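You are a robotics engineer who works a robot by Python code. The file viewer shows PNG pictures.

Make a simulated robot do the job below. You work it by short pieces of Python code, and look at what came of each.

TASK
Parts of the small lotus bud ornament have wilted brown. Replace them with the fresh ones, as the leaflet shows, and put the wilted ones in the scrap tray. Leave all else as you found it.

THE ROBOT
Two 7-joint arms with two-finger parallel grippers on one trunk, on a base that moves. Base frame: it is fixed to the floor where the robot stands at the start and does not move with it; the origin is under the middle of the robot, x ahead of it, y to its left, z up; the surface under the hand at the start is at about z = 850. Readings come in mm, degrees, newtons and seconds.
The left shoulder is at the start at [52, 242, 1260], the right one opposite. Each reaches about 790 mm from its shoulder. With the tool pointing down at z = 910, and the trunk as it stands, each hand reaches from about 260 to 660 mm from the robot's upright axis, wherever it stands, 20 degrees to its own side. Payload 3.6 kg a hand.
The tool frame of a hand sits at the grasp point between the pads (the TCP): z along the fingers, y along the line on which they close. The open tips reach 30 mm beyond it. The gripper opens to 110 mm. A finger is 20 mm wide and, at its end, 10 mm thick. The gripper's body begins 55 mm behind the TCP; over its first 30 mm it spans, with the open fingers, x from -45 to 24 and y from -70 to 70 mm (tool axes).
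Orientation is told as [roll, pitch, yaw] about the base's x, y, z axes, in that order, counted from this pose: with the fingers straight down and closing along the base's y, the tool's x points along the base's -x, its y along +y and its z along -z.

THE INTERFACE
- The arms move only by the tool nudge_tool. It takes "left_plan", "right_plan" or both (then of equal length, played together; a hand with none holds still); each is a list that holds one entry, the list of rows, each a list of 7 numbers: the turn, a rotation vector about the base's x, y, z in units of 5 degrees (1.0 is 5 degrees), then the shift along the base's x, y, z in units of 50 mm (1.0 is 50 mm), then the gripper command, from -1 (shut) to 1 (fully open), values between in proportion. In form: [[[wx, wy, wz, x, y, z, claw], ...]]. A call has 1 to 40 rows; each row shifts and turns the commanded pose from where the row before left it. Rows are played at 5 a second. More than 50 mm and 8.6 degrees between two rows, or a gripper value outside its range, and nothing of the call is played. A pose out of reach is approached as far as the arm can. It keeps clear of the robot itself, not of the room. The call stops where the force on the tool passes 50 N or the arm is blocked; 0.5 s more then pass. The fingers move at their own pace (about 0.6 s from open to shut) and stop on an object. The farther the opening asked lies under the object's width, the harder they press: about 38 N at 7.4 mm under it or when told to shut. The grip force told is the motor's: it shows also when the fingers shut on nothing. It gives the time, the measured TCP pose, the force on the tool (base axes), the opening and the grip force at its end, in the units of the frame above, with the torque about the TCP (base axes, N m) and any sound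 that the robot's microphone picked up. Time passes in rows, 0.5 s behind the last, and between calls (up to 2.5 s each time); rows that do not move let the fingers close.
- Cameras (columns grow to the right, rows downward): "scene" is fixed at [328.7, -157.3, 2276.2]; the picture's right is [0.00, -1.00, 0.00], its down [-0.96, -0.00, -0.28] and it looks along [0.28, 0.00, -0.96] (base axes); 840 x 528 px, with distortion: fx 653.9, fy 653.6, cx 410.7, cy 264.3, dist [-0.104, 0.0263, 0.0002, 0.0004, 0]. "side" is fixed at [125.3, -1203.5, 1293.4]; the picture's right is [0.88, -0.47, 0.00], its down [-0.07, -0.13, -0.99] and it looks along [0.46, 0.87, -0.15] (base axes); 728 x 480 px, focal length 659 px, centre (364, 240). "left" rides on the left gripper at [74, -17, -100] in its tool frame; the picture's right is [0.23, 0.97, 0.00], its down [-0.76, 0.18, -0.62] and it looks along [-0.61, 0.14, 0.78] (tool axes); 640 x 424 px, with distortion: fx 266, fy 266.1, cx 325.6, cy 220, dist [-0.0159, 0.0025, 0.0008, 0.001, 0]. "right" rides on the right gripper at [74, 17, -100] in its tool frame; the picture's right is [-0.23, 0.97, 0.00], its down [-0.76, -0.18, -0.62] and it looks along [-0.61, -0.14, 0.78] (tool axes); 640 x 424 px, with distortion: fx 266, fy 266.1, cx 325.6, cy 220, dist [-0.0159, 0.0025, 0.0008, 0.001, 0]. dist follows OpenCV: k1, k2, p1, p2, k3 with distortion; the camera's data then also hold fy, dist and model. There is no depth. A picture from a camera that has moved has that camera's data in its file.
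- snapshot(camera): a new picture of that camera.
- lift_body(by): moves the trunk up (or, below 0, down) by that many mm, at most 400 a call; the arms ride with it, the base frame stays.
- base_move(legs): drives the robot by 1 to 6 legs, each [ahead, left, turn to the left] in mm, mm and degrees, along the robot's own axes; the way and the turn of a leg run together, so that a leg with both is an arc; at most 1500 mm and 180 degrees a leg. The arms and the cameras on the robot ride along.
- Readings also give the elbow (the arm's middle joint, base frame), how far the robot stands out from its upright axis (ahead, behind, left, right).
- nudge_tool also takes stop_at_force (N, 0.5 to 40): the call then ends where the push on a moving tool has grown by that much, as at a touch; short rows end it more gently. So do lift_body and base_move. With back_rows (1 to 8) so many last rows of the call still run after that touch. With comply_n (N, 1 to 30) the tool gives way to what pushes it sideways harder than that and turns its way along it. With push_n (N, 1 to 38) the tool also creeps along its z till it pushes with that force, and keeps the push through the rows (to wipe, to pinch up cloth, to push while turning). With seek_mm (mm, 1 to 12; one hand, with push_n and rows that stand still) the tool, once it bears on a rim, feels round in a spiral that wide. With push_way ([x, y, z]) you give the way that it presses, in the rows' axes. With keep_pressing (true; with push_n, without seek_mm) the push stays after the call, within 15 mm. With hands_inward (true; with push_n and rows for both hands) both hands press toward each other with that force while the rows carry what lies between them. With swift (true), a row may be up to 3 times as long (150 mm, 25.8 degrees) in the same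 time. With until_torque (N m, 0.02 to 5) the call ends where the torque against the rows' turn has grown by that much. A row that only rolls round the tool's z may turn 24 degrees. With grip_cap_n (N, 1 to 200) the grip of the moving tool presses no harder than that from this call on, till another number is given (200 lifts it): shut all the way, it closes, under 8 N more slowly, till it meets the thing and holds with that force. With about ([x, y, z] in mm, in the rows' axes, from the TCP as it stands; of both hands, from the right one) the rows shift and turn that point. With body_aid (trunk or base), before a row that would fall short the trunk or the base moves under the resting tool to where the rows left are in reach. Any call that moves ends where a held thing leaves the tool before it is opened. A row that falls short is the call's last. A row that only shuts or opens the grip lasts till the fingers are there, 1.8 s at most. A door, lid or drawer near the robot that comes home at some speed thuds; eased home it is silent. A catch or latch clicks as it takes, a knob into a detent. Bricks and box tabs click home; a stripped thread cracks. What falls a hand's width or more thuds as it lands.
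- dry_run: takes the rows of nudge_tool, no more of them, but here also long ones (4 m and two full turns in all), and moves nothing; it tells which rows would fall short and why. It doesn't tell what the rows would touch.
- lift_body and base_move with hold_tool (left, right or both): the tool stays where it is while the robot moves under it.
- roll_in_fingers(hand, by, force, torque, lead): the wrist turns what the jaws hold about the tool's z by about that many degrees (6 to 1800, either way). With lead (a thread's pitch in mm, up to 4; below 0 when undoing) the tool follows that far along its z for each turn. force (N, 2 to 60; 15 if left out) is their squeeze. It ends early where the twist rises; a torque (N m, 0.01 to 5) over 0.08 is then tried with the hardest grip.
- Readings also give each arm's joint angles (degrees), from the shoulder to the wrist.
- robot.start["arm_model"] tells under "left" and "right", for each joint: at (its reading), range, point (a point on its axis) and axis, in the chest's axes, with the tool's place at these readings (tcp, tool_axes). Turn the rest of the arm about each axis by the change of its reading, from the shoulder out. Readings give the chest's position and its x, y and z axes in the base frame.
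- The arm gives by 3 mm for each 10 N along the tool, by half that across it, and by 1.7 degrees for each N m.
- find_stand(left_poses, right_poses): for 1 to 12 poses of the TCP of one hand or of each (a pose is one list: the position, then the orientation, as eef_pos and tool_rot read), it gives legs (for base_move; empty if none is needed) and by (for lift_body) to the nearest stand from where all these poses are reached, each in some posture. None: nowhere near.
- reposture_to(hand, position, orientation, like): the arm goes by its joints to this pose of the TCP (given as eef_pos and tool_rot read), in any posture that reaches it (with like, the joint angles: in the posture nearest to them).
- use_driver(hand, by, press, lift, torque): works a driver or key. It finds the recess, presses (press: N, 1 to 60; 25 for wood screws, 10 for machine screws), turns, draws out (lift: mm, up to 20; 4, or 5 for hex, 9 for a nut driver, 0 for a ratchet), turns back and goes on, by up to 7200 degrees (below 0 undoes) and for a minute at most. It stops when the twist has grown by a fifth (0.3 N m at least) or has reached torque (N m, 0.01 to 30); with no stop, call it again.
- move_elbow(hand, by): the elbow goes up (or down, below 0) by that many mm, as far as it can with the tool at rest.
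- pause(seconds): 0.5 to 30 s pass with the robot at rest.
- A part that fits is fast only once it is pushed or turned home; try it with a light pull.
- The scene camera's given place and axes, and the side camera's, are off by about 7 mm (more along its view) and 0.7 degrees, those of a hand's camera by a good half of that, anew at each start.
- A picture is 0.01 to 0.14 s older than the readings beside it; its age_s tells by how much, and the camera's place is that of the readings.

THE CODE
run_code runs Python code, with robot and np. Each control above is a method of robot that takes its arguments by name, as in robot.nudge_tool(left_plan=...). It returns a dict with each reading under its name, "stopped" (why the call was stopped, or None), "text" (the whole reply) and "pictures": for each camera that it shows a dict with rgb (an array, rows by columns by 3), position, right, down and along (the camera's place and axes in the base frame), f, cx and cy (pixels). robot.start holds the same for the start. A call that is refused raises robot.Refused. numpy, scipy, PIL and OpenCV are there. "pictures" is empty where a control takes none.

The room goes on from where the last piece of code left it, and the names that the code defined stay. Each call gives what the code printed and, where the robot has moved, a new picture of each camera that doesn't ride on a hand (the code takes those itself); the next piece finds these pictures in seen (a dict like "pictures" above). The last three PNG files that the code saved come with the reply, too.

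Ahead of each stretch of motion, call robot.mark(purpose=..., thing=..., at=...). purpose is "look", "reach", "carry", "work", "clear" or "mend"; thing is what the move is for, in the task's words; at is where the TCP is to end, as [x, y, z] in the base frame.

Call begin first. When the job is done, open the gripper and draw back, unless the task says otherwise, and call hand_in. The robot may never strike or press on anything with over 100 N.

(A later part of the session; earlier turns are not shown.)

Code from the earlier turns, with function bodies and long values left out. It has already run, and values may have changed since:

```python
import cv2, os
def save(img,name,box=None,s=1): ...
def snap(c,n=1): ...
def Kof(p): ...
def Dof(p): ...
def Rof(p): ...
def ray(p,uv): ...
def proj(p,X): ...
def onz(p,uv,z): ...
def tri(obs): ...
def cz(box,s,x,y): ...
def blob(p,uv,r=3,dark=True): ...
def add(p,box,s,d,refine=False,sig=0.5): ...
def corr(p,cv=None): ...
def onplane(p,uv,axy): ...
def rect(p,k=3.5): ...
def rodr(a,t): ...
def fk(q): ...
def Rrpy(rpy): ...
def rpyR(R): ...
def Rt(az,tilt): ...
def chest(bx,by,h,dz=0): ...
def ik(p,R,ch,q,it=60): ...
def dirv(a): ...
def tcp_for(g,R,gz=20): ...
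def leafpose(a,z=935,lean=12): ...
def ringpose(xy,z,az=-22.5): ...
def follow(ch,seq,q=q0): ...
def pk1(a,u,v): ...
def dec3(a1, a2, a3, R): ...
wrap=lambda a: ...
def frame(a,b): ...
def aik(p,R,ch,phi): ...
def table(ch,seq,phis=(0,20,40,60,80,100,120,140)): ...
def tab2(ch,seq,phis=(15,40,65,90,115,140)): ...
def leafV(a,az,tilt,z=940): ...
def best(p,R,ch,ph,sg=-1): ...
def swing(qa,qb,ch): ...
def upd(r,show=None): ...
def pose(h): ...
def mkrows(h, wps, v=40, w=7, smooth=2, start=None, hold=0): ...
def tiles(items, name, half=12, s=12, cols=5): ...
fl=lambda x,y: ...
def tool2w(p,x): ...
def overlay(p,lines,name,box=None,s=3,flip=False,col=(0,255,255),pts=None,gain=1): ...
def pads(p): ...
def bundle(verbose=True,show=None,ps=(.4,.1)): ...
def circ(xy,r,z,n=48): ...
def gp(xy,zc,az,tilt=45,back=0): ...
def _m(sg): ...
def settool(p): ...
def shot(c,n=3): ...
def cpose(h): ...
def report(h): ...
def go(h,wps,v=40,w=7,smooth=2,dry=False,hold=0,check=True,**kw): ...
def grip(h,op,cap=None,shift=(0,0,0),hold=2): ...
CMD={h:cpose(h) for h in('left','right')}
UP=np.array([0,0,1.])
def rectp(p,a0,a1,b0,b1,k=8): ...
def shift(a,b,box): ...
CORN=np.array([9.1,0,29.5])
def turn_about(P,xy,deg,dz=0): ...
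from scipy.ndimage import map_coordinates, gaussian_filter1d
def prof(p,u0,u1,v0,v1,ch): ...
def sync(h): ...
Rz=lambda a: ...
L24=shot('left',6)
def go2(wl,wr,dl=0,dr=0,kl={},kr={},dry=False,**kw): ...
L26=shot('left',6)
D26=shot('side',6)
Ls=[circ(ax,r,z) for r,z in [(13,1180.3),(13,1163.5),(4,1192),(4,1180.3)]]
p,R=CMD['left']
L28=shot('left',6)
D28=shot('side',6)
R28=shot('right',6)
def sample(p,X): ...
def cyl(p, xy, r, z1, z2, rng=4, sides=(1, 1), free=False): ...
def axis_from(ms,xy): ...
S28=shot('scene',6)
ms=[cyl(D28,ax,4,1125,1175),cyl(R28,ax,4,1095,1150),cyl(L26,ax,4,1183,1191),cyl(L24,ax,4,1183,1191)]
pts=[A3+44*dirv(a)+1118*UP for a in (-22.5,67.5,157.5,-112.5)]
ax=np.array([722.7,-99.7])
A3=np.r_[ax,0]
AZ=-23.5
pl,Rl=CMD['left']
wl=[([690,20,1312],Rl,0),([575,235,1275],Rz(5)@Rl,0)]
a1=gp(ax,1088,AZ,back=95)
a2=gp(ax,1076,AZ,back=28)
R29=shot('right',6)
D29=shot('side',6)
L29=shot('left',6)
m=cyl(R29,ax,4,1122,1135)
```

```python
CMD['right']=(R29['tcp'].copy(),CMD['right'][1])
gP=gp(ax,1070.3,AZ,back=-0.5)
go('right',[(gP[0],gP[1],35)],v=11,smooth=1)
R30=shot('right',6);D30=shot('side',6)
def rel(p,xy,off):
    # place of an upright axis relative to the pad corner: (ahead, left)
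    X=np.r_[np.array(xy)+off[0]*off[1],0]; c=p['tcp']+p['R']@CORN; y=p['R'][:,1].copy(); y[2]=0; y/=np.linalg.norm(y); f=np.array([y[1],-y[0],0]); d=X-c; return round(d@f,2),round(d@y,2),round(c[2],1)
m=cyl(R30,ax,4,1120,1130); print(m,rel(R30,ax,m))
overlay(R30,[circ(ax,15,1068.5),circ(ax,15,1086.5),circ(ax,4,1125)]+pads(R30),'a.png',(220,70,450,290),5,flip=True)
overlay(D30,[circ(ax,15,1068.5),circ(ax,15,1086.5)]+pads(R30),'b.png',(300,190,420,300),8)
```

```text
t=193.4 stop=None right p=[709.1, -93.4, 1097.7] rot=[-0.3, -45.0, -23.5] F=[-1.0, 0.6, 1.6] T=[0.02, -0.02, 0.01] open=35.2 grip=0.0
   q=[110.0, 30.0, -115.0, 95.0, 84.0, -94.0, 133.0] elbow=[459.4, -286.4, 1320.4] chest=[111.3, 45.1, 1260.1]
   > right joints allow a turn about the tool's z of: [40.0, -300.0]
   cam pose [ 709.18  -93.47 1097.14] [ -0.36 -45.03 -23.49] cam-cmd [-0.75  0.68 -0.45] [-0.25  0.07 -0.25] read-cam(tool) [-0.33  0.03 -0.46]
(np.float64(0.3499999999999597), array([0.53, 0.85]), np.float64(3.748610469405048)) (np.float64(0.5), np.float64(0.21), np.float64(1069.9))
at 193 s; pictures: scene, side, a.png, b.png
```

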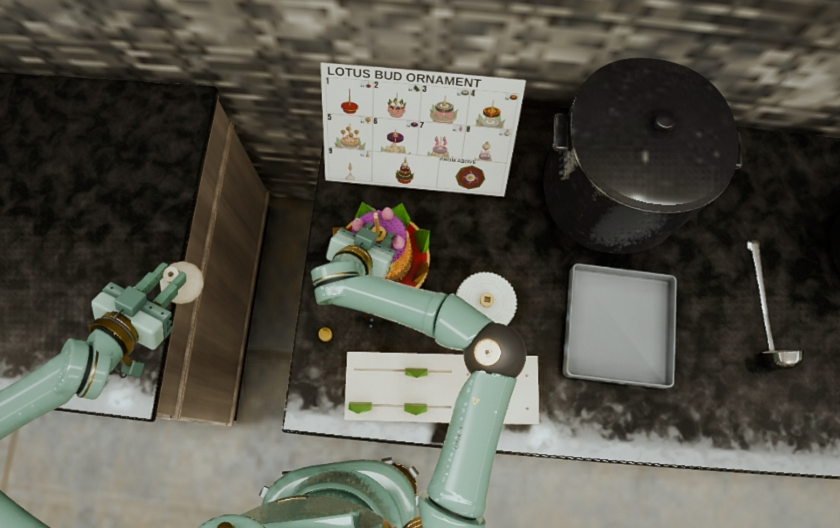

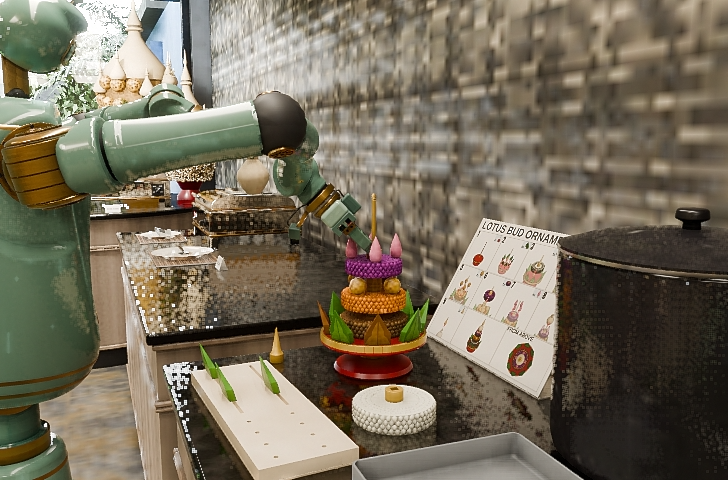

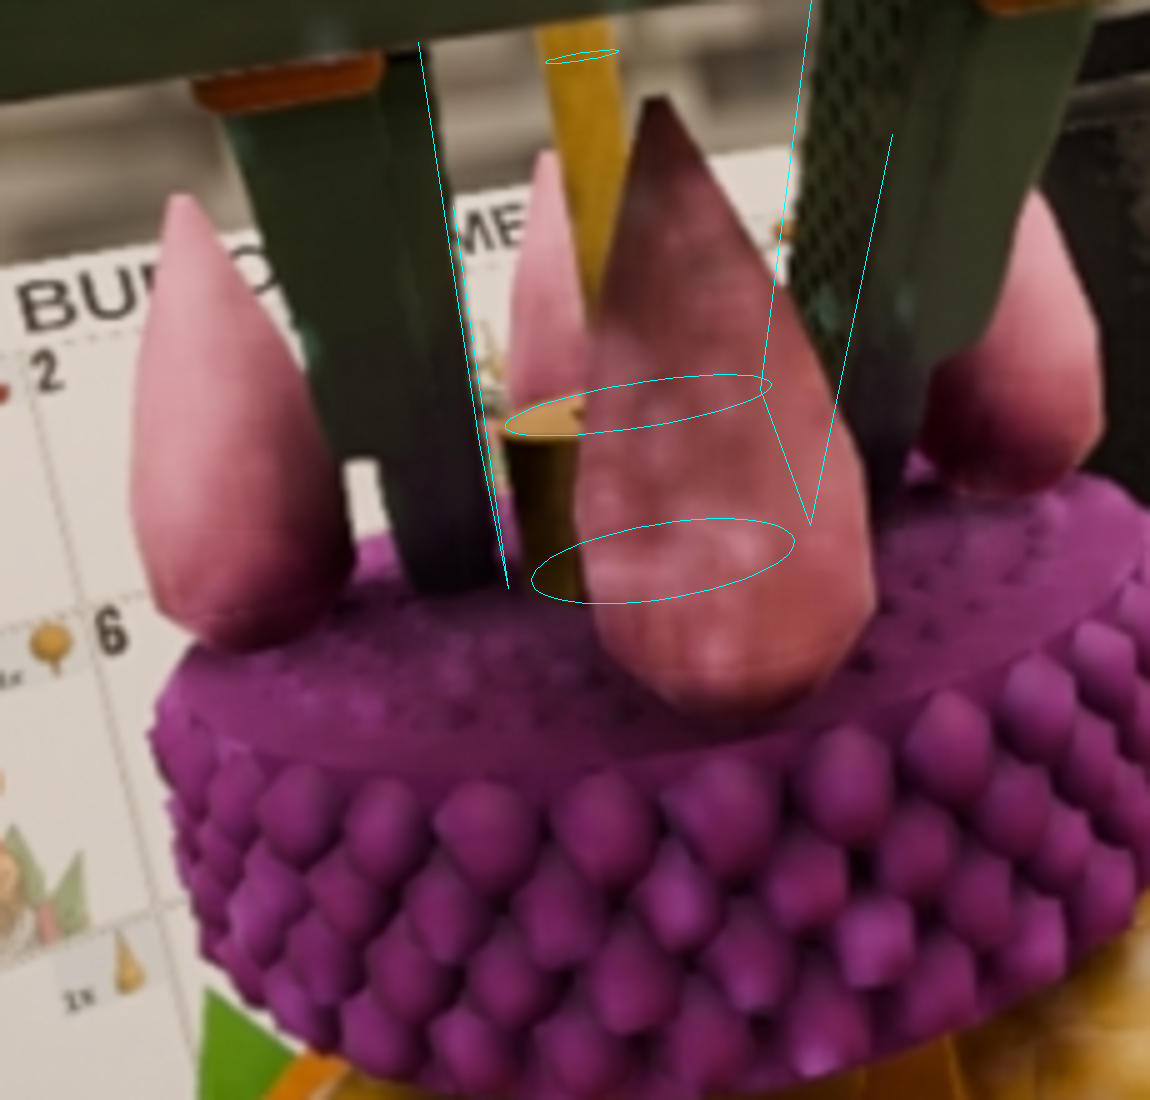

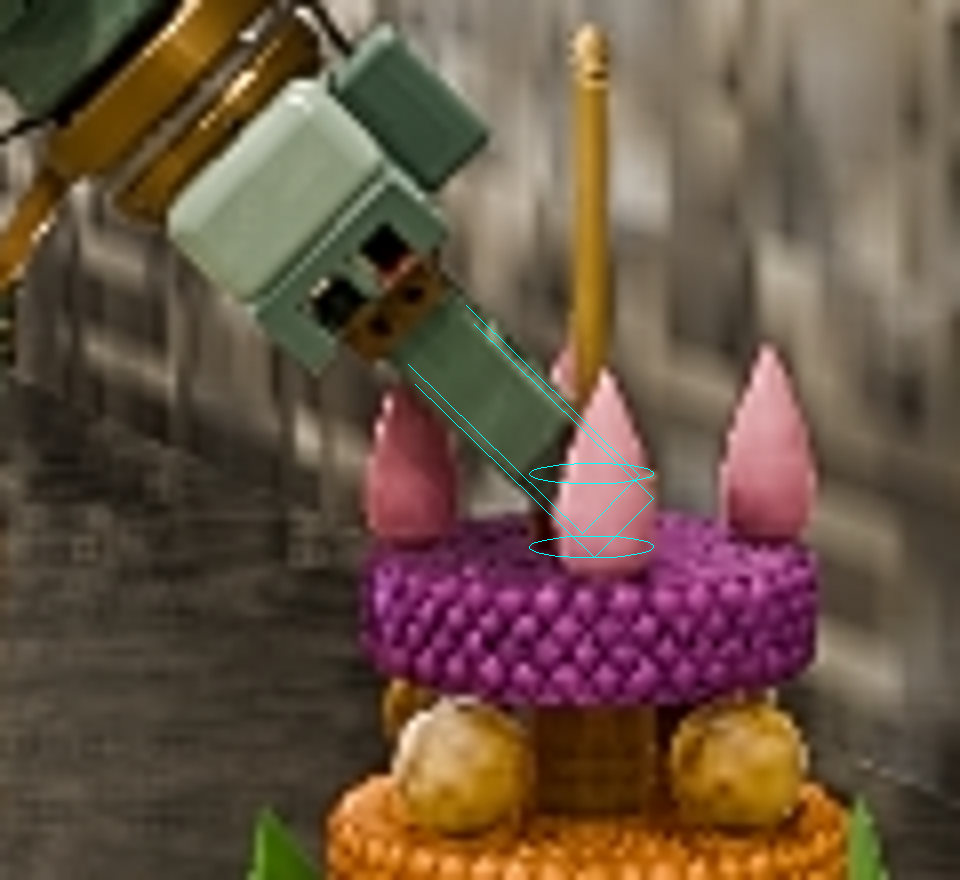

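```python
def affine(a,b,box,mode=cv2.MOTION_EUCLIDEAN):
    x0,y0,x1,y1=box; A=cv2.cvtColor(a['rgb'],cv2.COLOR_RGB2GRAY)[y0:y1,x0:x1].astype(np.float32);B=cv2.cvtColor(b['rgb'],cv2.COLOR_RGB2GRAY)[y0:y1,x0:x1].astype(np.float32)
    M=np.eye(2,3,dtype=np.float32); cc,M=cv2.findTransformECC(A,B,M,mode,(3,200,1e-6),None,3); c=np.array([(x1-x0)/2,(y1-y0)/2,1]); return (M@c-c[:2]).round(2),round(float(np.degrees(np.arctan2(M[1,0],M[0,0]))),2),round(cc,3)
print(affine(D29,D30,(342,258,405,280)),affine(D29,D30,(338,290,410,315)))
grip('right',0,22,shift=(0.1,0.2,0.5))
R31=shot('right',6);D31=shot('side',6)
print(affine(D29,D31,(342,258,405,280)))
save(np.hstack([p['rgb'][225:305,335:415] for p in (D29,D30,D31)]),'a.png',None,6.5)
overlay(R31,[],'b.png',(220,70,450,290),4,flip=True)
```

```text
(array([ 0.07, -0.09]), 0.05, 0.91) (array([ 0.06, -0.12]), 0.46, 0.97)
t=194.5 stop=None right p=[708.2, -94.0, 1097.1] rot=[-0.2, -45.4, -23.7] F=[0.2, -0.3, 2.1] T=[-0.06, -0.01, 0.02] open=28.9 grip=22.0
   q=[110.0, 30.0, -115.0, 95.0, 83.0, -94.0, 133.0] elbow=[459.7, -285.2, 1317.5] chest=[111.5, 45.2, 1260.1]
   > right joints allow a turn about the tool's z of: [40.0, -300.0]
   cam pose [ 708.07  -92.85 1098.61] [ -0.32 -45.44 -23.55] cam-cmd [-1.96  1.09  0.51] [-0.38 -0.31 -0.27] read-cam(tool) [ 0.67 -0.99  1.47]
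(array([-0.02, -0.02]), 0.13, 0.945)
at 195 s; pictures: scene, side, a.png, b.png
```

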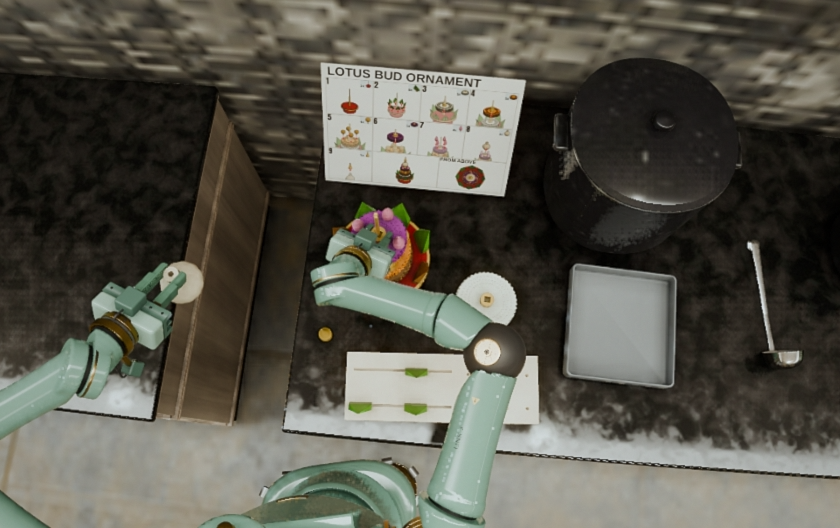

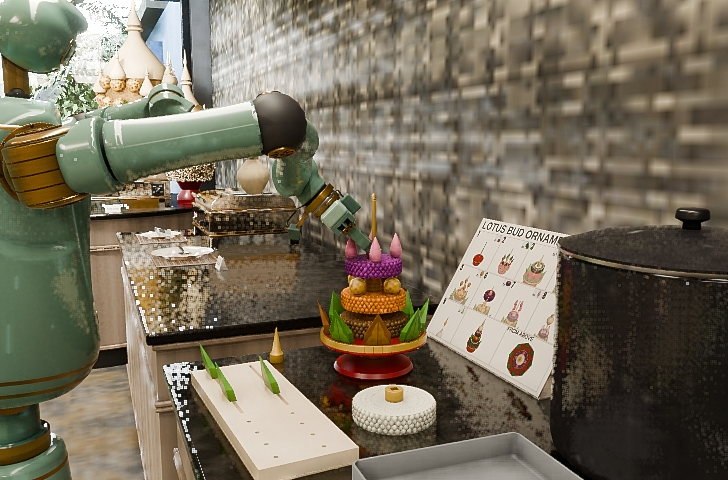

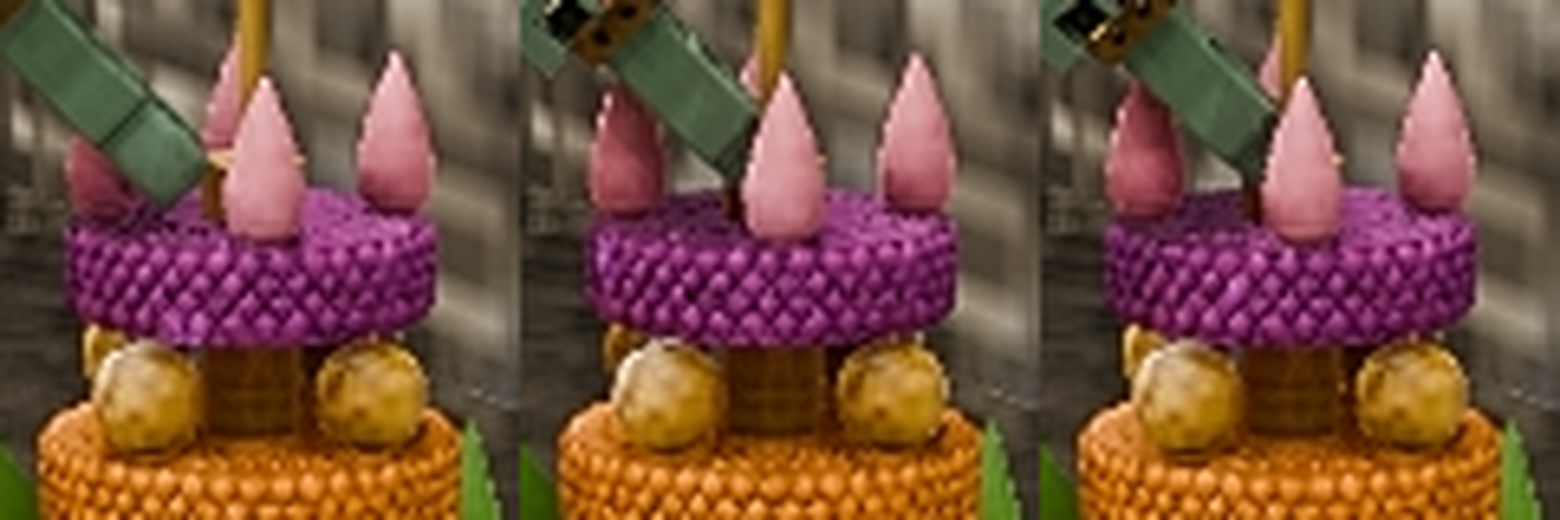

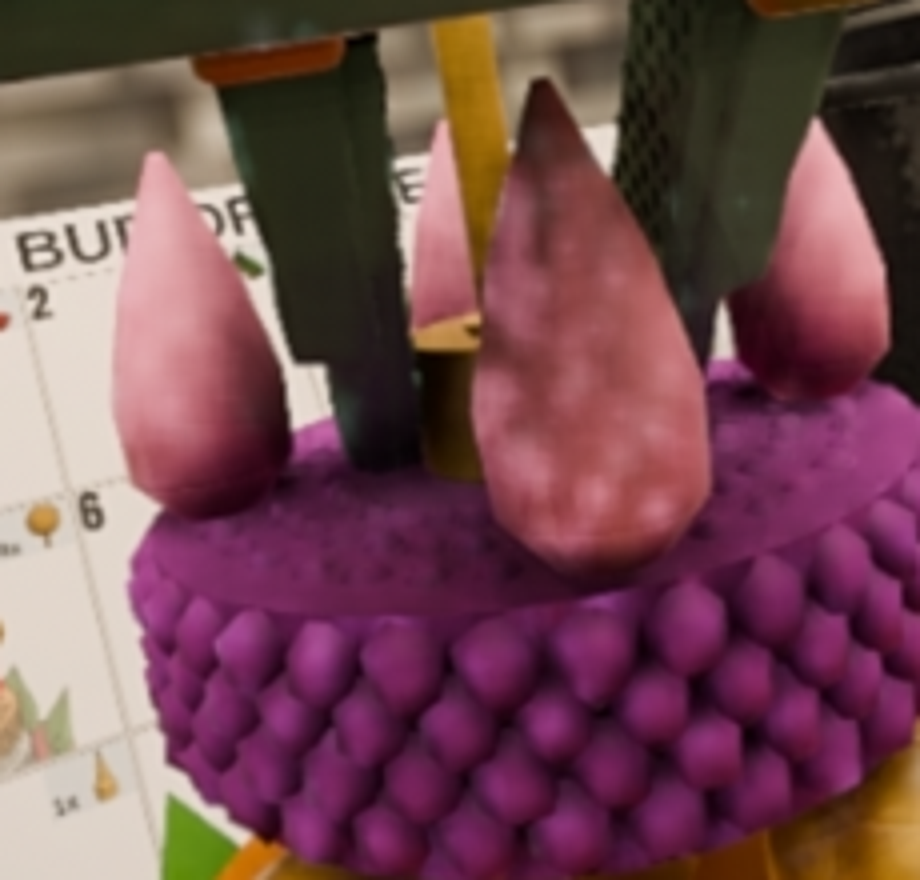

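```python
p,R=CMD['right']; PUR0=(p.copy(),R.copy()); PUR0m=[cpose('right'),pose('right')]
parkP=np.array([450,-378.]); azP=-5
Rp=Rz(azP-AZ)@R; pp=np.r_[parkP,0]+Rz(azP-AZ)@(p-A3); pp[2]=873+(p[2]-1038.5)
wp=[(p+12*UP,R,0,6),(p+180*UP,R,0,16),([625,-195,1262],Rz(6)@R,0,32),(pp+[20,22,110],Rp,0,40),(pp+[0,0,40],Rp,0,30),(pp+5*UP,Rp,0,18)]
robot.mark(purpose='carry',thing='purple ring',at=pp.tolist())
go('right',wp,smooth=2)
R32=shot('right',4);D32=shot('side',6)
print(shift(D26,D32,(330,320,428,378)))
save(R32['rgb'][::-1,::-1],'a.png',None,2)
save(D32['rgb'],'b.png',(200,180,460,480),4)
```

```text
DRY 32 right hand would fall short: row 23, 24, 25, 26, 27 (row 23: joint 4 at its end (1 is at the shoulder); short by 6.0 mm and 0.0 degrees; another posture of the arm reaches the last pose; with body_aid the robot looks for a place from which the rows are in reach)
Traceback (most recent call last):
  File "code54", line 7, in <module>
    go('right',wp,smooth=2)
    ~~^^^^^^^^^^^^^^^^^^^^^
  File "code23", line 29, in go
    raise RuntimeError('not in reach')
RuntimeError: not in reach
at 195 s; pictures: scene, side
```

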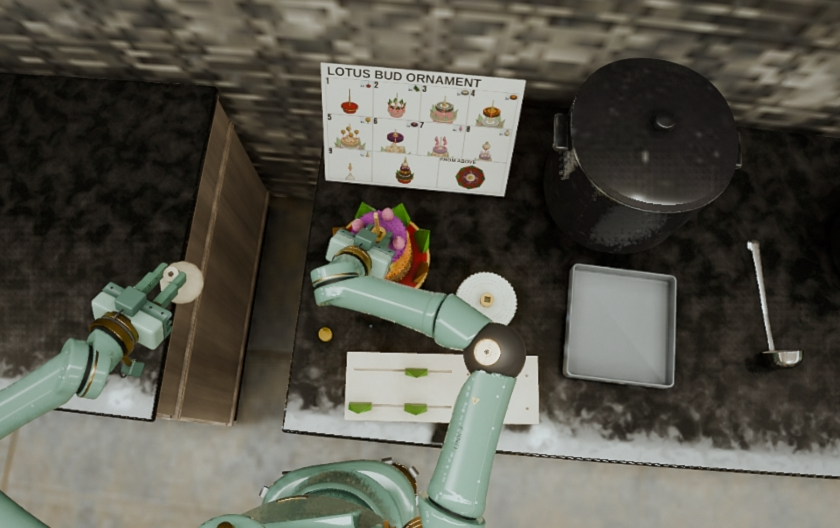

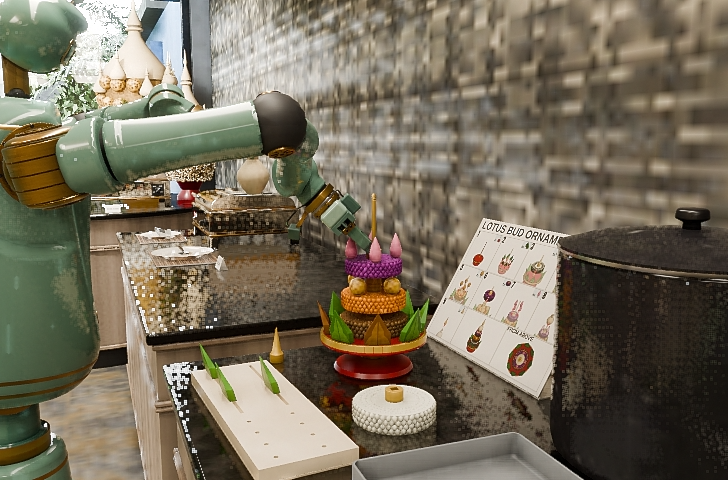

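```python
parkP=np.array([453,-378.]); azP=10
Rp=Rz(azP-AZ)@R; pp=np.r_[parkP,0]+Rz(azP-AZ)@(p-A3); pp[2]=873+(p[2]-1038.5)
wp=[(p+12*UP,R,0,6),(p+180*UP,R,0,16),([665,-200,1262],Rz(8)@R,0,32),([560,-355,1060],Rz(26)@R,0,40),(pp+[8,0,32],Rp,0,30),(pp+5*UP,Rp,0,15)]
robot.mark(purpose='carry',thing='purple ring',at=pp.tolist())
go('right',wp,smooth=2)
R32=shot('right',4);D32=shot('side',6)
print(shift(D26,D32,(330,320,428,378)))
save(R32['rgb'][::-1,::-1],'a.png',None,2)
save(D32['rgb'],'b.png',(200,180,460,480),4)
```

```text
t=201.3 stop=None right p=[437.7, -379.2, 935.5] rot=[-0.3, -45.2, 10.0] F=[0.1, -0.5, -1.7] T=[0.01, 0.02, -0.02] open=28.9 grip=21.8
   q=[106.0, 122.0, -138.0, 129.0, 39.0, -27.0, 42.0] elbow=[60.5, -480.9, 1203.4] chest=[112.8, 44.4, 1255.4]
   > right joints allow a turn about the tool's z of: [160.0, -360.0]
   cam pose [ 438.22 -378.91  936.04] [ -0.27 -45.18   9.84] cam-cmd [-1.04  1.29 -1.56] [-0.15 -0.21 -0.35] read-cam(tool) [ 0.78 -0.2  -0.02]
(array([-0.02, -0.05], dtype=float32), 0.994)
at 201 s; pictures: scene, side, a.png, b.png
```

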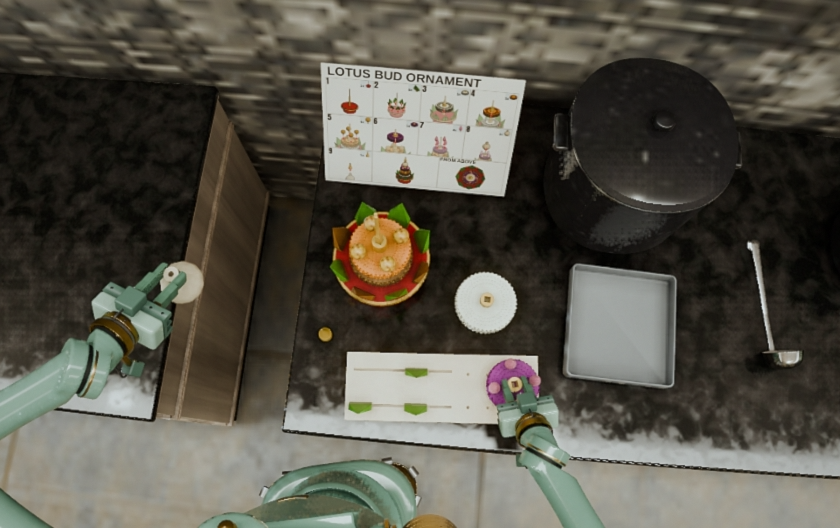

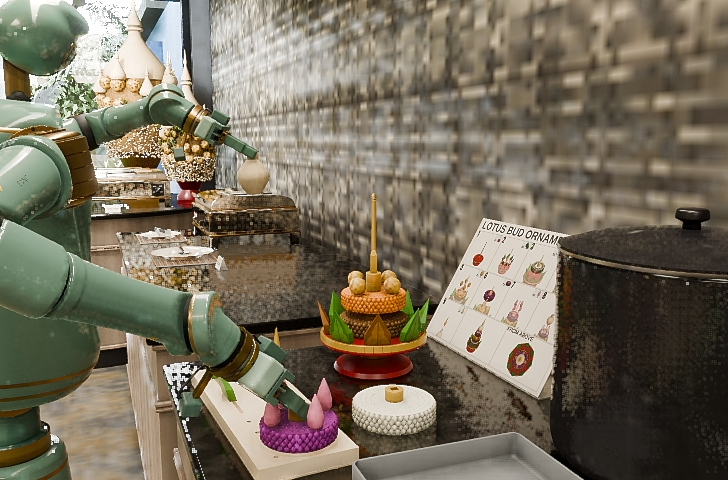

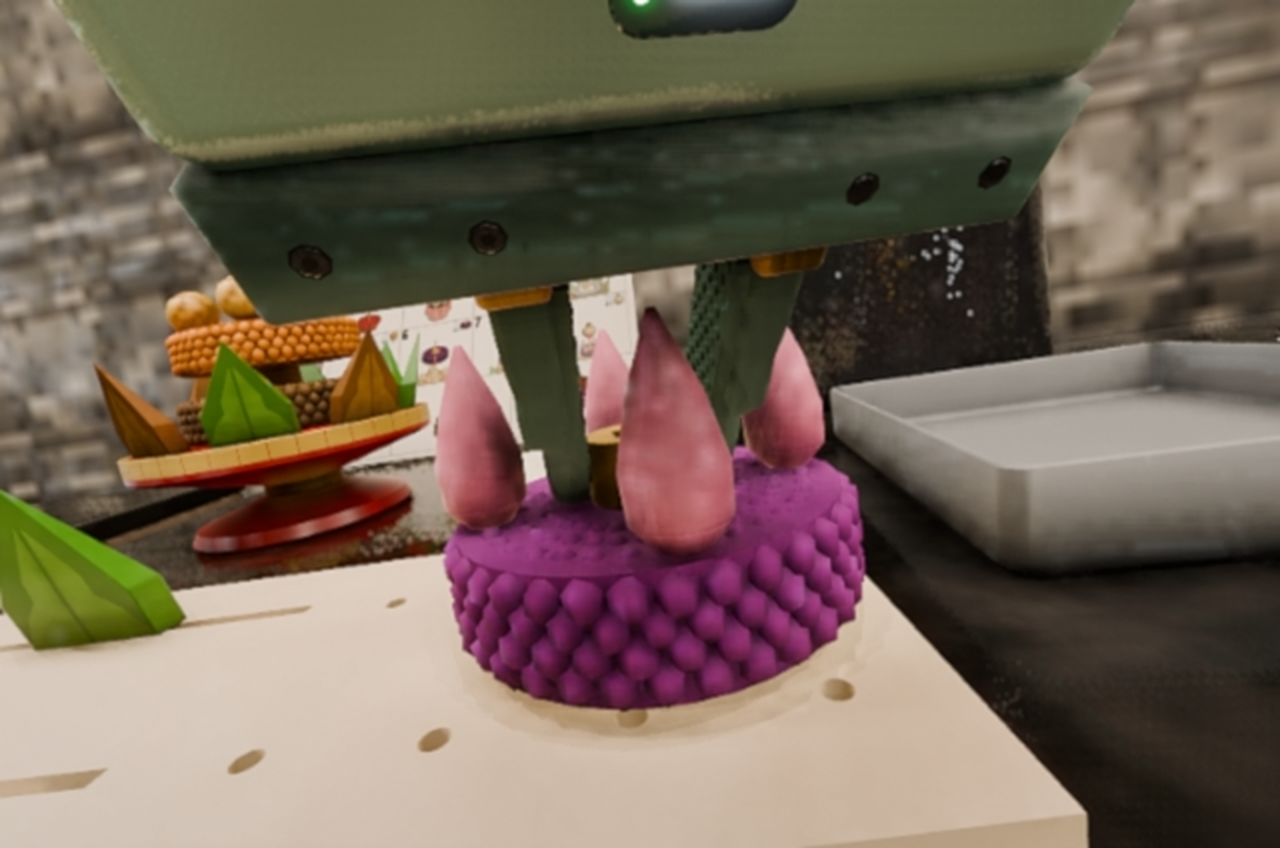

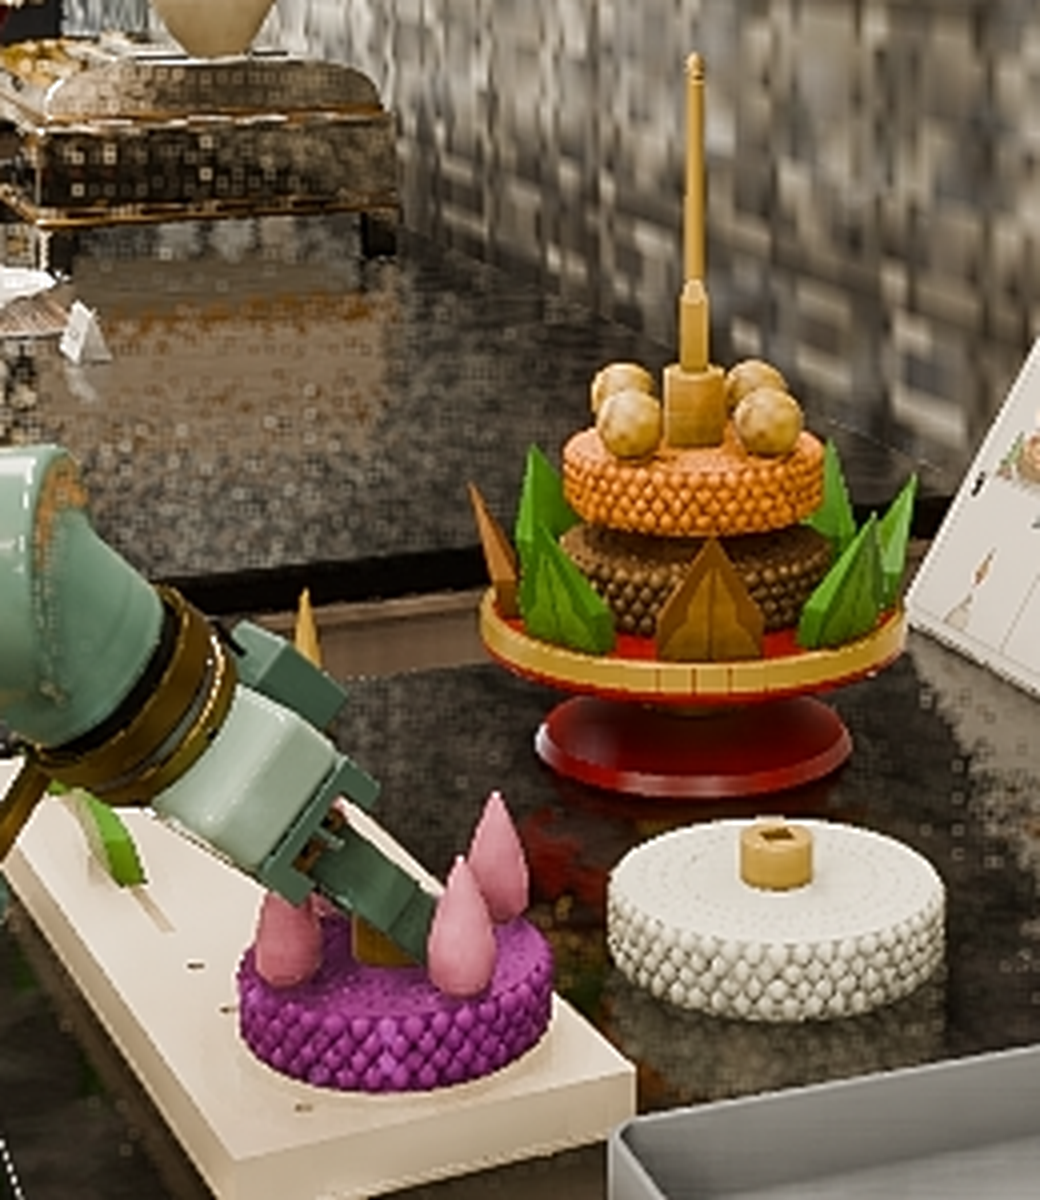

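```python
p,R=CMD['right']
go('right',[(p-9*UP,R)],v=1.5,smooth=0,stop_at_force=3)
sync('right'); PPARK=(CMD['right'][0].copy(),CMD['right'][1].copy())
R33=shot('right',6);D33=shot('side',8);S33=shot('scene',8);L33=shot('left',8)
save(D33['rgb'],'a.png',(345,235,405,305),14)
save(S33['rgb'],'b.png',(345,205,420,290),12)
save(L33['rgb'][::-1,::-1],'c.png',(430,320,560,424),9)
```

```text
t=203.1 stop=stopped in row 6 (right hand): the force on the tool changed by as much as was asked; the commanded pose now lies on the row's line, as far along as the tool got right p=[437.6, -380.4, 930.8] rot=[-0.3, -45.1, 10.0] F=[-0.4, -0.2, -1.1] T=[0.01, 0.02, 0.02] open=28.9 grip=22.2
   q=[107.0, 122.0, -139.0, 128.0, 38.0, -26.0, 42.0] elbow=[65.5, -484.1, 1200.8] chest=[112.7, 44.5, 1255.4]
   > right joints allow a turn about the tool's z of: [160.0, -360.0]
   > stopped in row 6 (right hand): the force on the tool changed by as much as was asked; the commanded pose now lies on the row's line, as far along as the tool got
   cam pose [ 438.   -379.06  930.26] [ -0.35 -45.09   9.88] cam-cmd [0. 0. 0.] [0. 0. 0.] read-cam(tool) [ 0.06 -1.25 -0.81]
at 203 s; pictures: scene, side, a.png, b.png, c.png
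```

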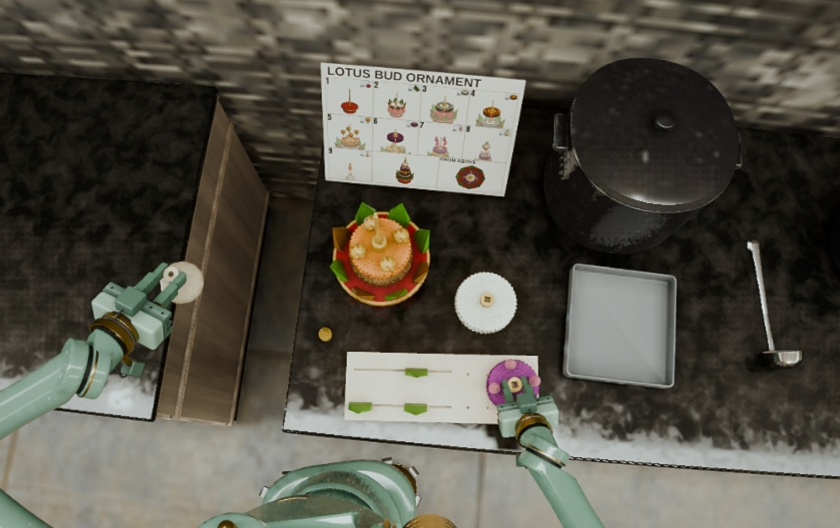

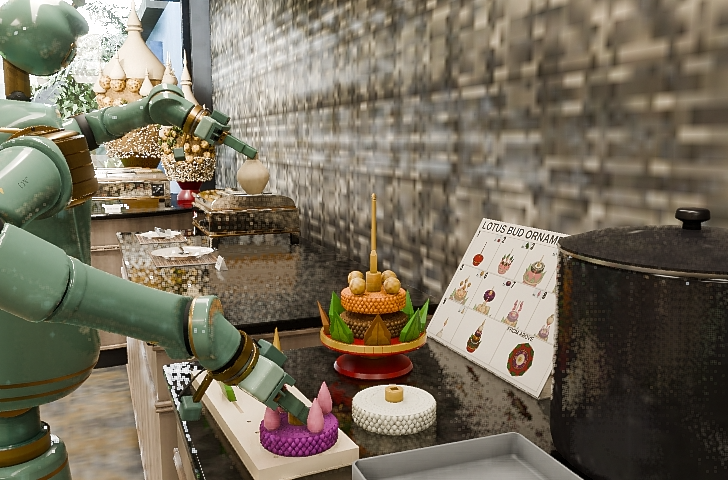

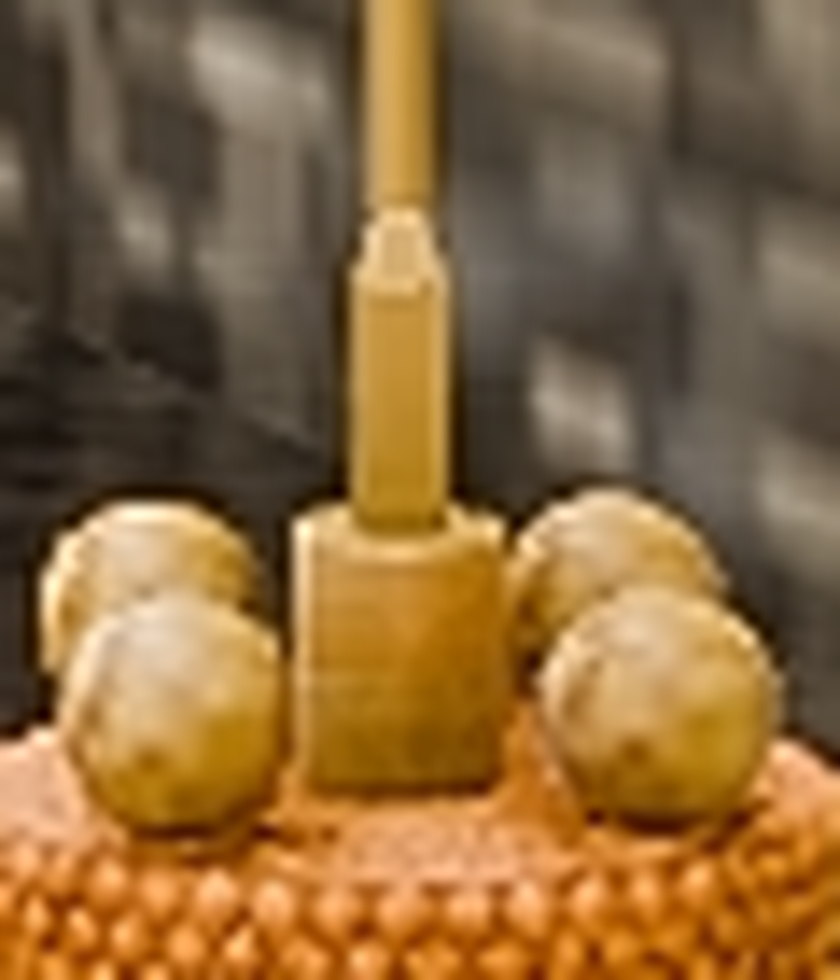

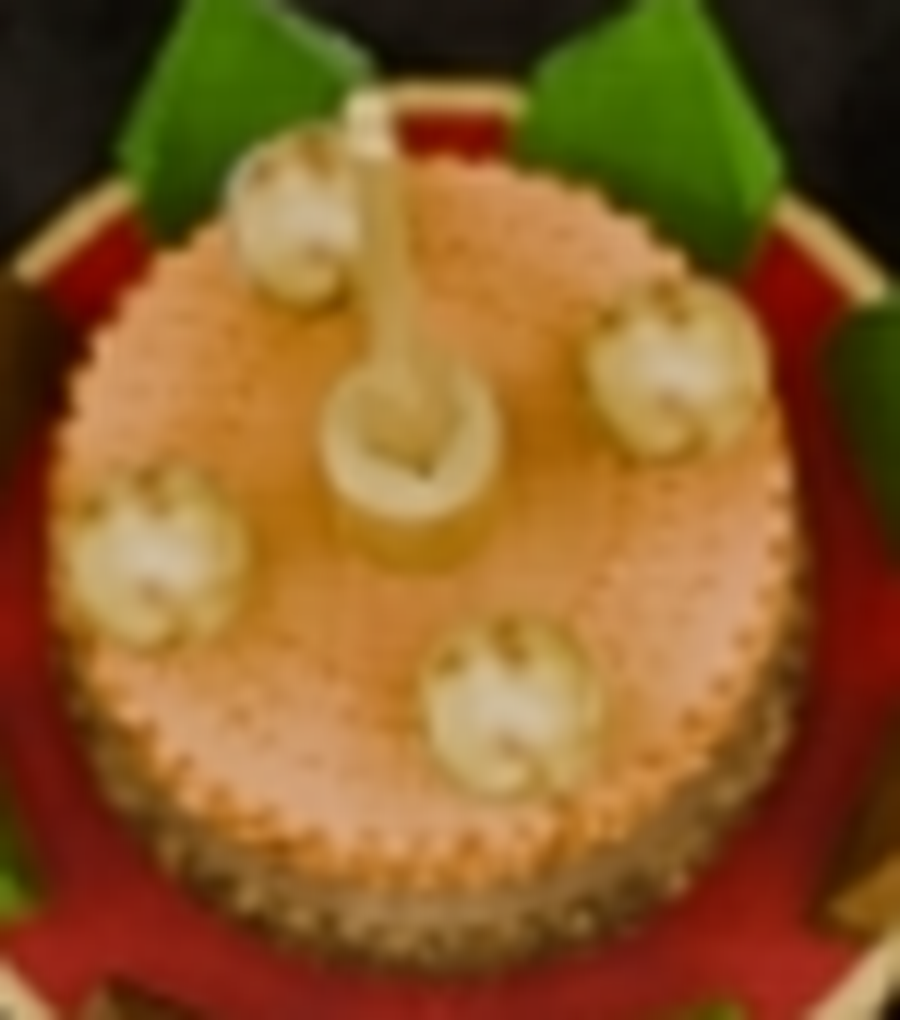

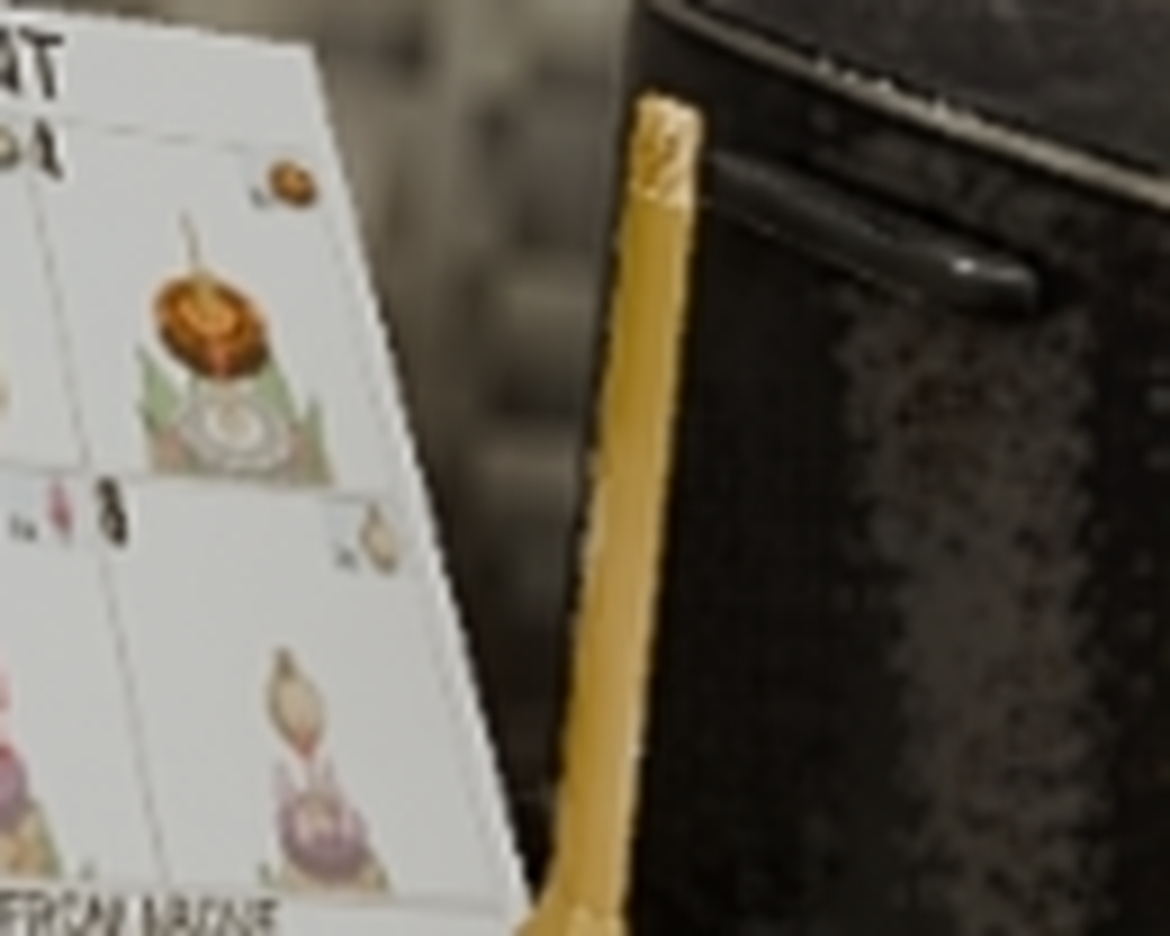

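```python
robot.mark(purpose='clear',thing='purple ring',at=(CMD['right'][0]+62*UP).tolist())
grip('right',34,hold=0)
R34=shot('right',6)
p,R=CMD['right']
a1=gp(ax,1075,AZ,back=60); a2=gp(ax,1042,AZ,back=22)
robot.mark(purpose='reach',thing='orange ring',at=gp(ax,1020,AZ)[0].tolist())
go('right',[(p+[6,1,62],R,34,20),([545,-300,1060],Rt(-5,45),38),(a1[0],a1[1],38,38),(a2[0],a2[1],38,20)])
R35=shot('right',6);D35=shot('side',6)
m=cyl(R35,ax,4,1090,1100); print(m,rel(R35,ax,m)); m=cyl(R35,ax,14.5,1022,1036); print(m,rel(R35,ax,m))
Ls=[circ(ax,14.5,1038),circ(ax,14.5,1001)]
overlay(R35,Ls+pads(R35),'a.png',(220,50,450,290),5,flip=True)
overlay(D35,Ls+pads(R35),'b.png',(300,210,420,320),8)
```

```text
t=204.2 stop=None right p=[438.6, -379.8, 930.6] rot=[-0.4, -45.0, 10.4] F=[0.2, 0.0, 0.5] T=[0.01, 0.01, -0.02] open=34.2 grip=0.1
   q=[106.0, 122.0, -139.0, 128.0, 38.0, -26.0, 42.0] elbow=[65.2, -482.9, 1206.3] chest=[112.7, 44.5, 1255.4]
   > right joints allow a turn about the tool's z of: [160.0, -360.0]
   cam pose [ 439.15 -380.01  931.35] [ -0.29 -45.09  10.41] cam-cmd [ 1.35 -0.28  0.82] [0.02 0.01 0.49] read-cam(tool) [0.89 0.31 0.17]
t=208.4 stop=None right p=[690.1, -84.6, 1070.1] rot=[0.3, -45.2, -23.3] F=[0.5, 0.1, 0.1] T=[0.0, 0.0, 0.03] open=38.4 grip=0.1
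   q=[104.0, 31.0, -112.0, 99.0, 80.0, -98.0, 138.0] elbow=[459.3, -290.3, 1295.8] chest=[111.0, 44.2, 1259.9]
   > right joints allow a turn about the tool's z of: [30.0, -310.0]
   cam pose [ 690.16  -84.65 1069.37] [  0.24 -45.15 -23.49] cam-cmd [0.86 0.52 0.08] [ 0.1  -0.21  0.19] read-cam(tool) [-0.46  0.03 -0.57]
(np.float64(0.4499999999999593), array([0.51, 0.86]), np.float64(3.948877656189864)) (np.float64(21.4), np.float64(-0.58), np.float64(1042.1))
(np.float64(0.4000000000003112), array([0.51, 0.86]), np.float64(15.0435228176093)) (np.float64(21.39), np.float64(-0.63), np.float64(1042.1))
at 208 s; pictures: scene, side, a.png, b.png
```

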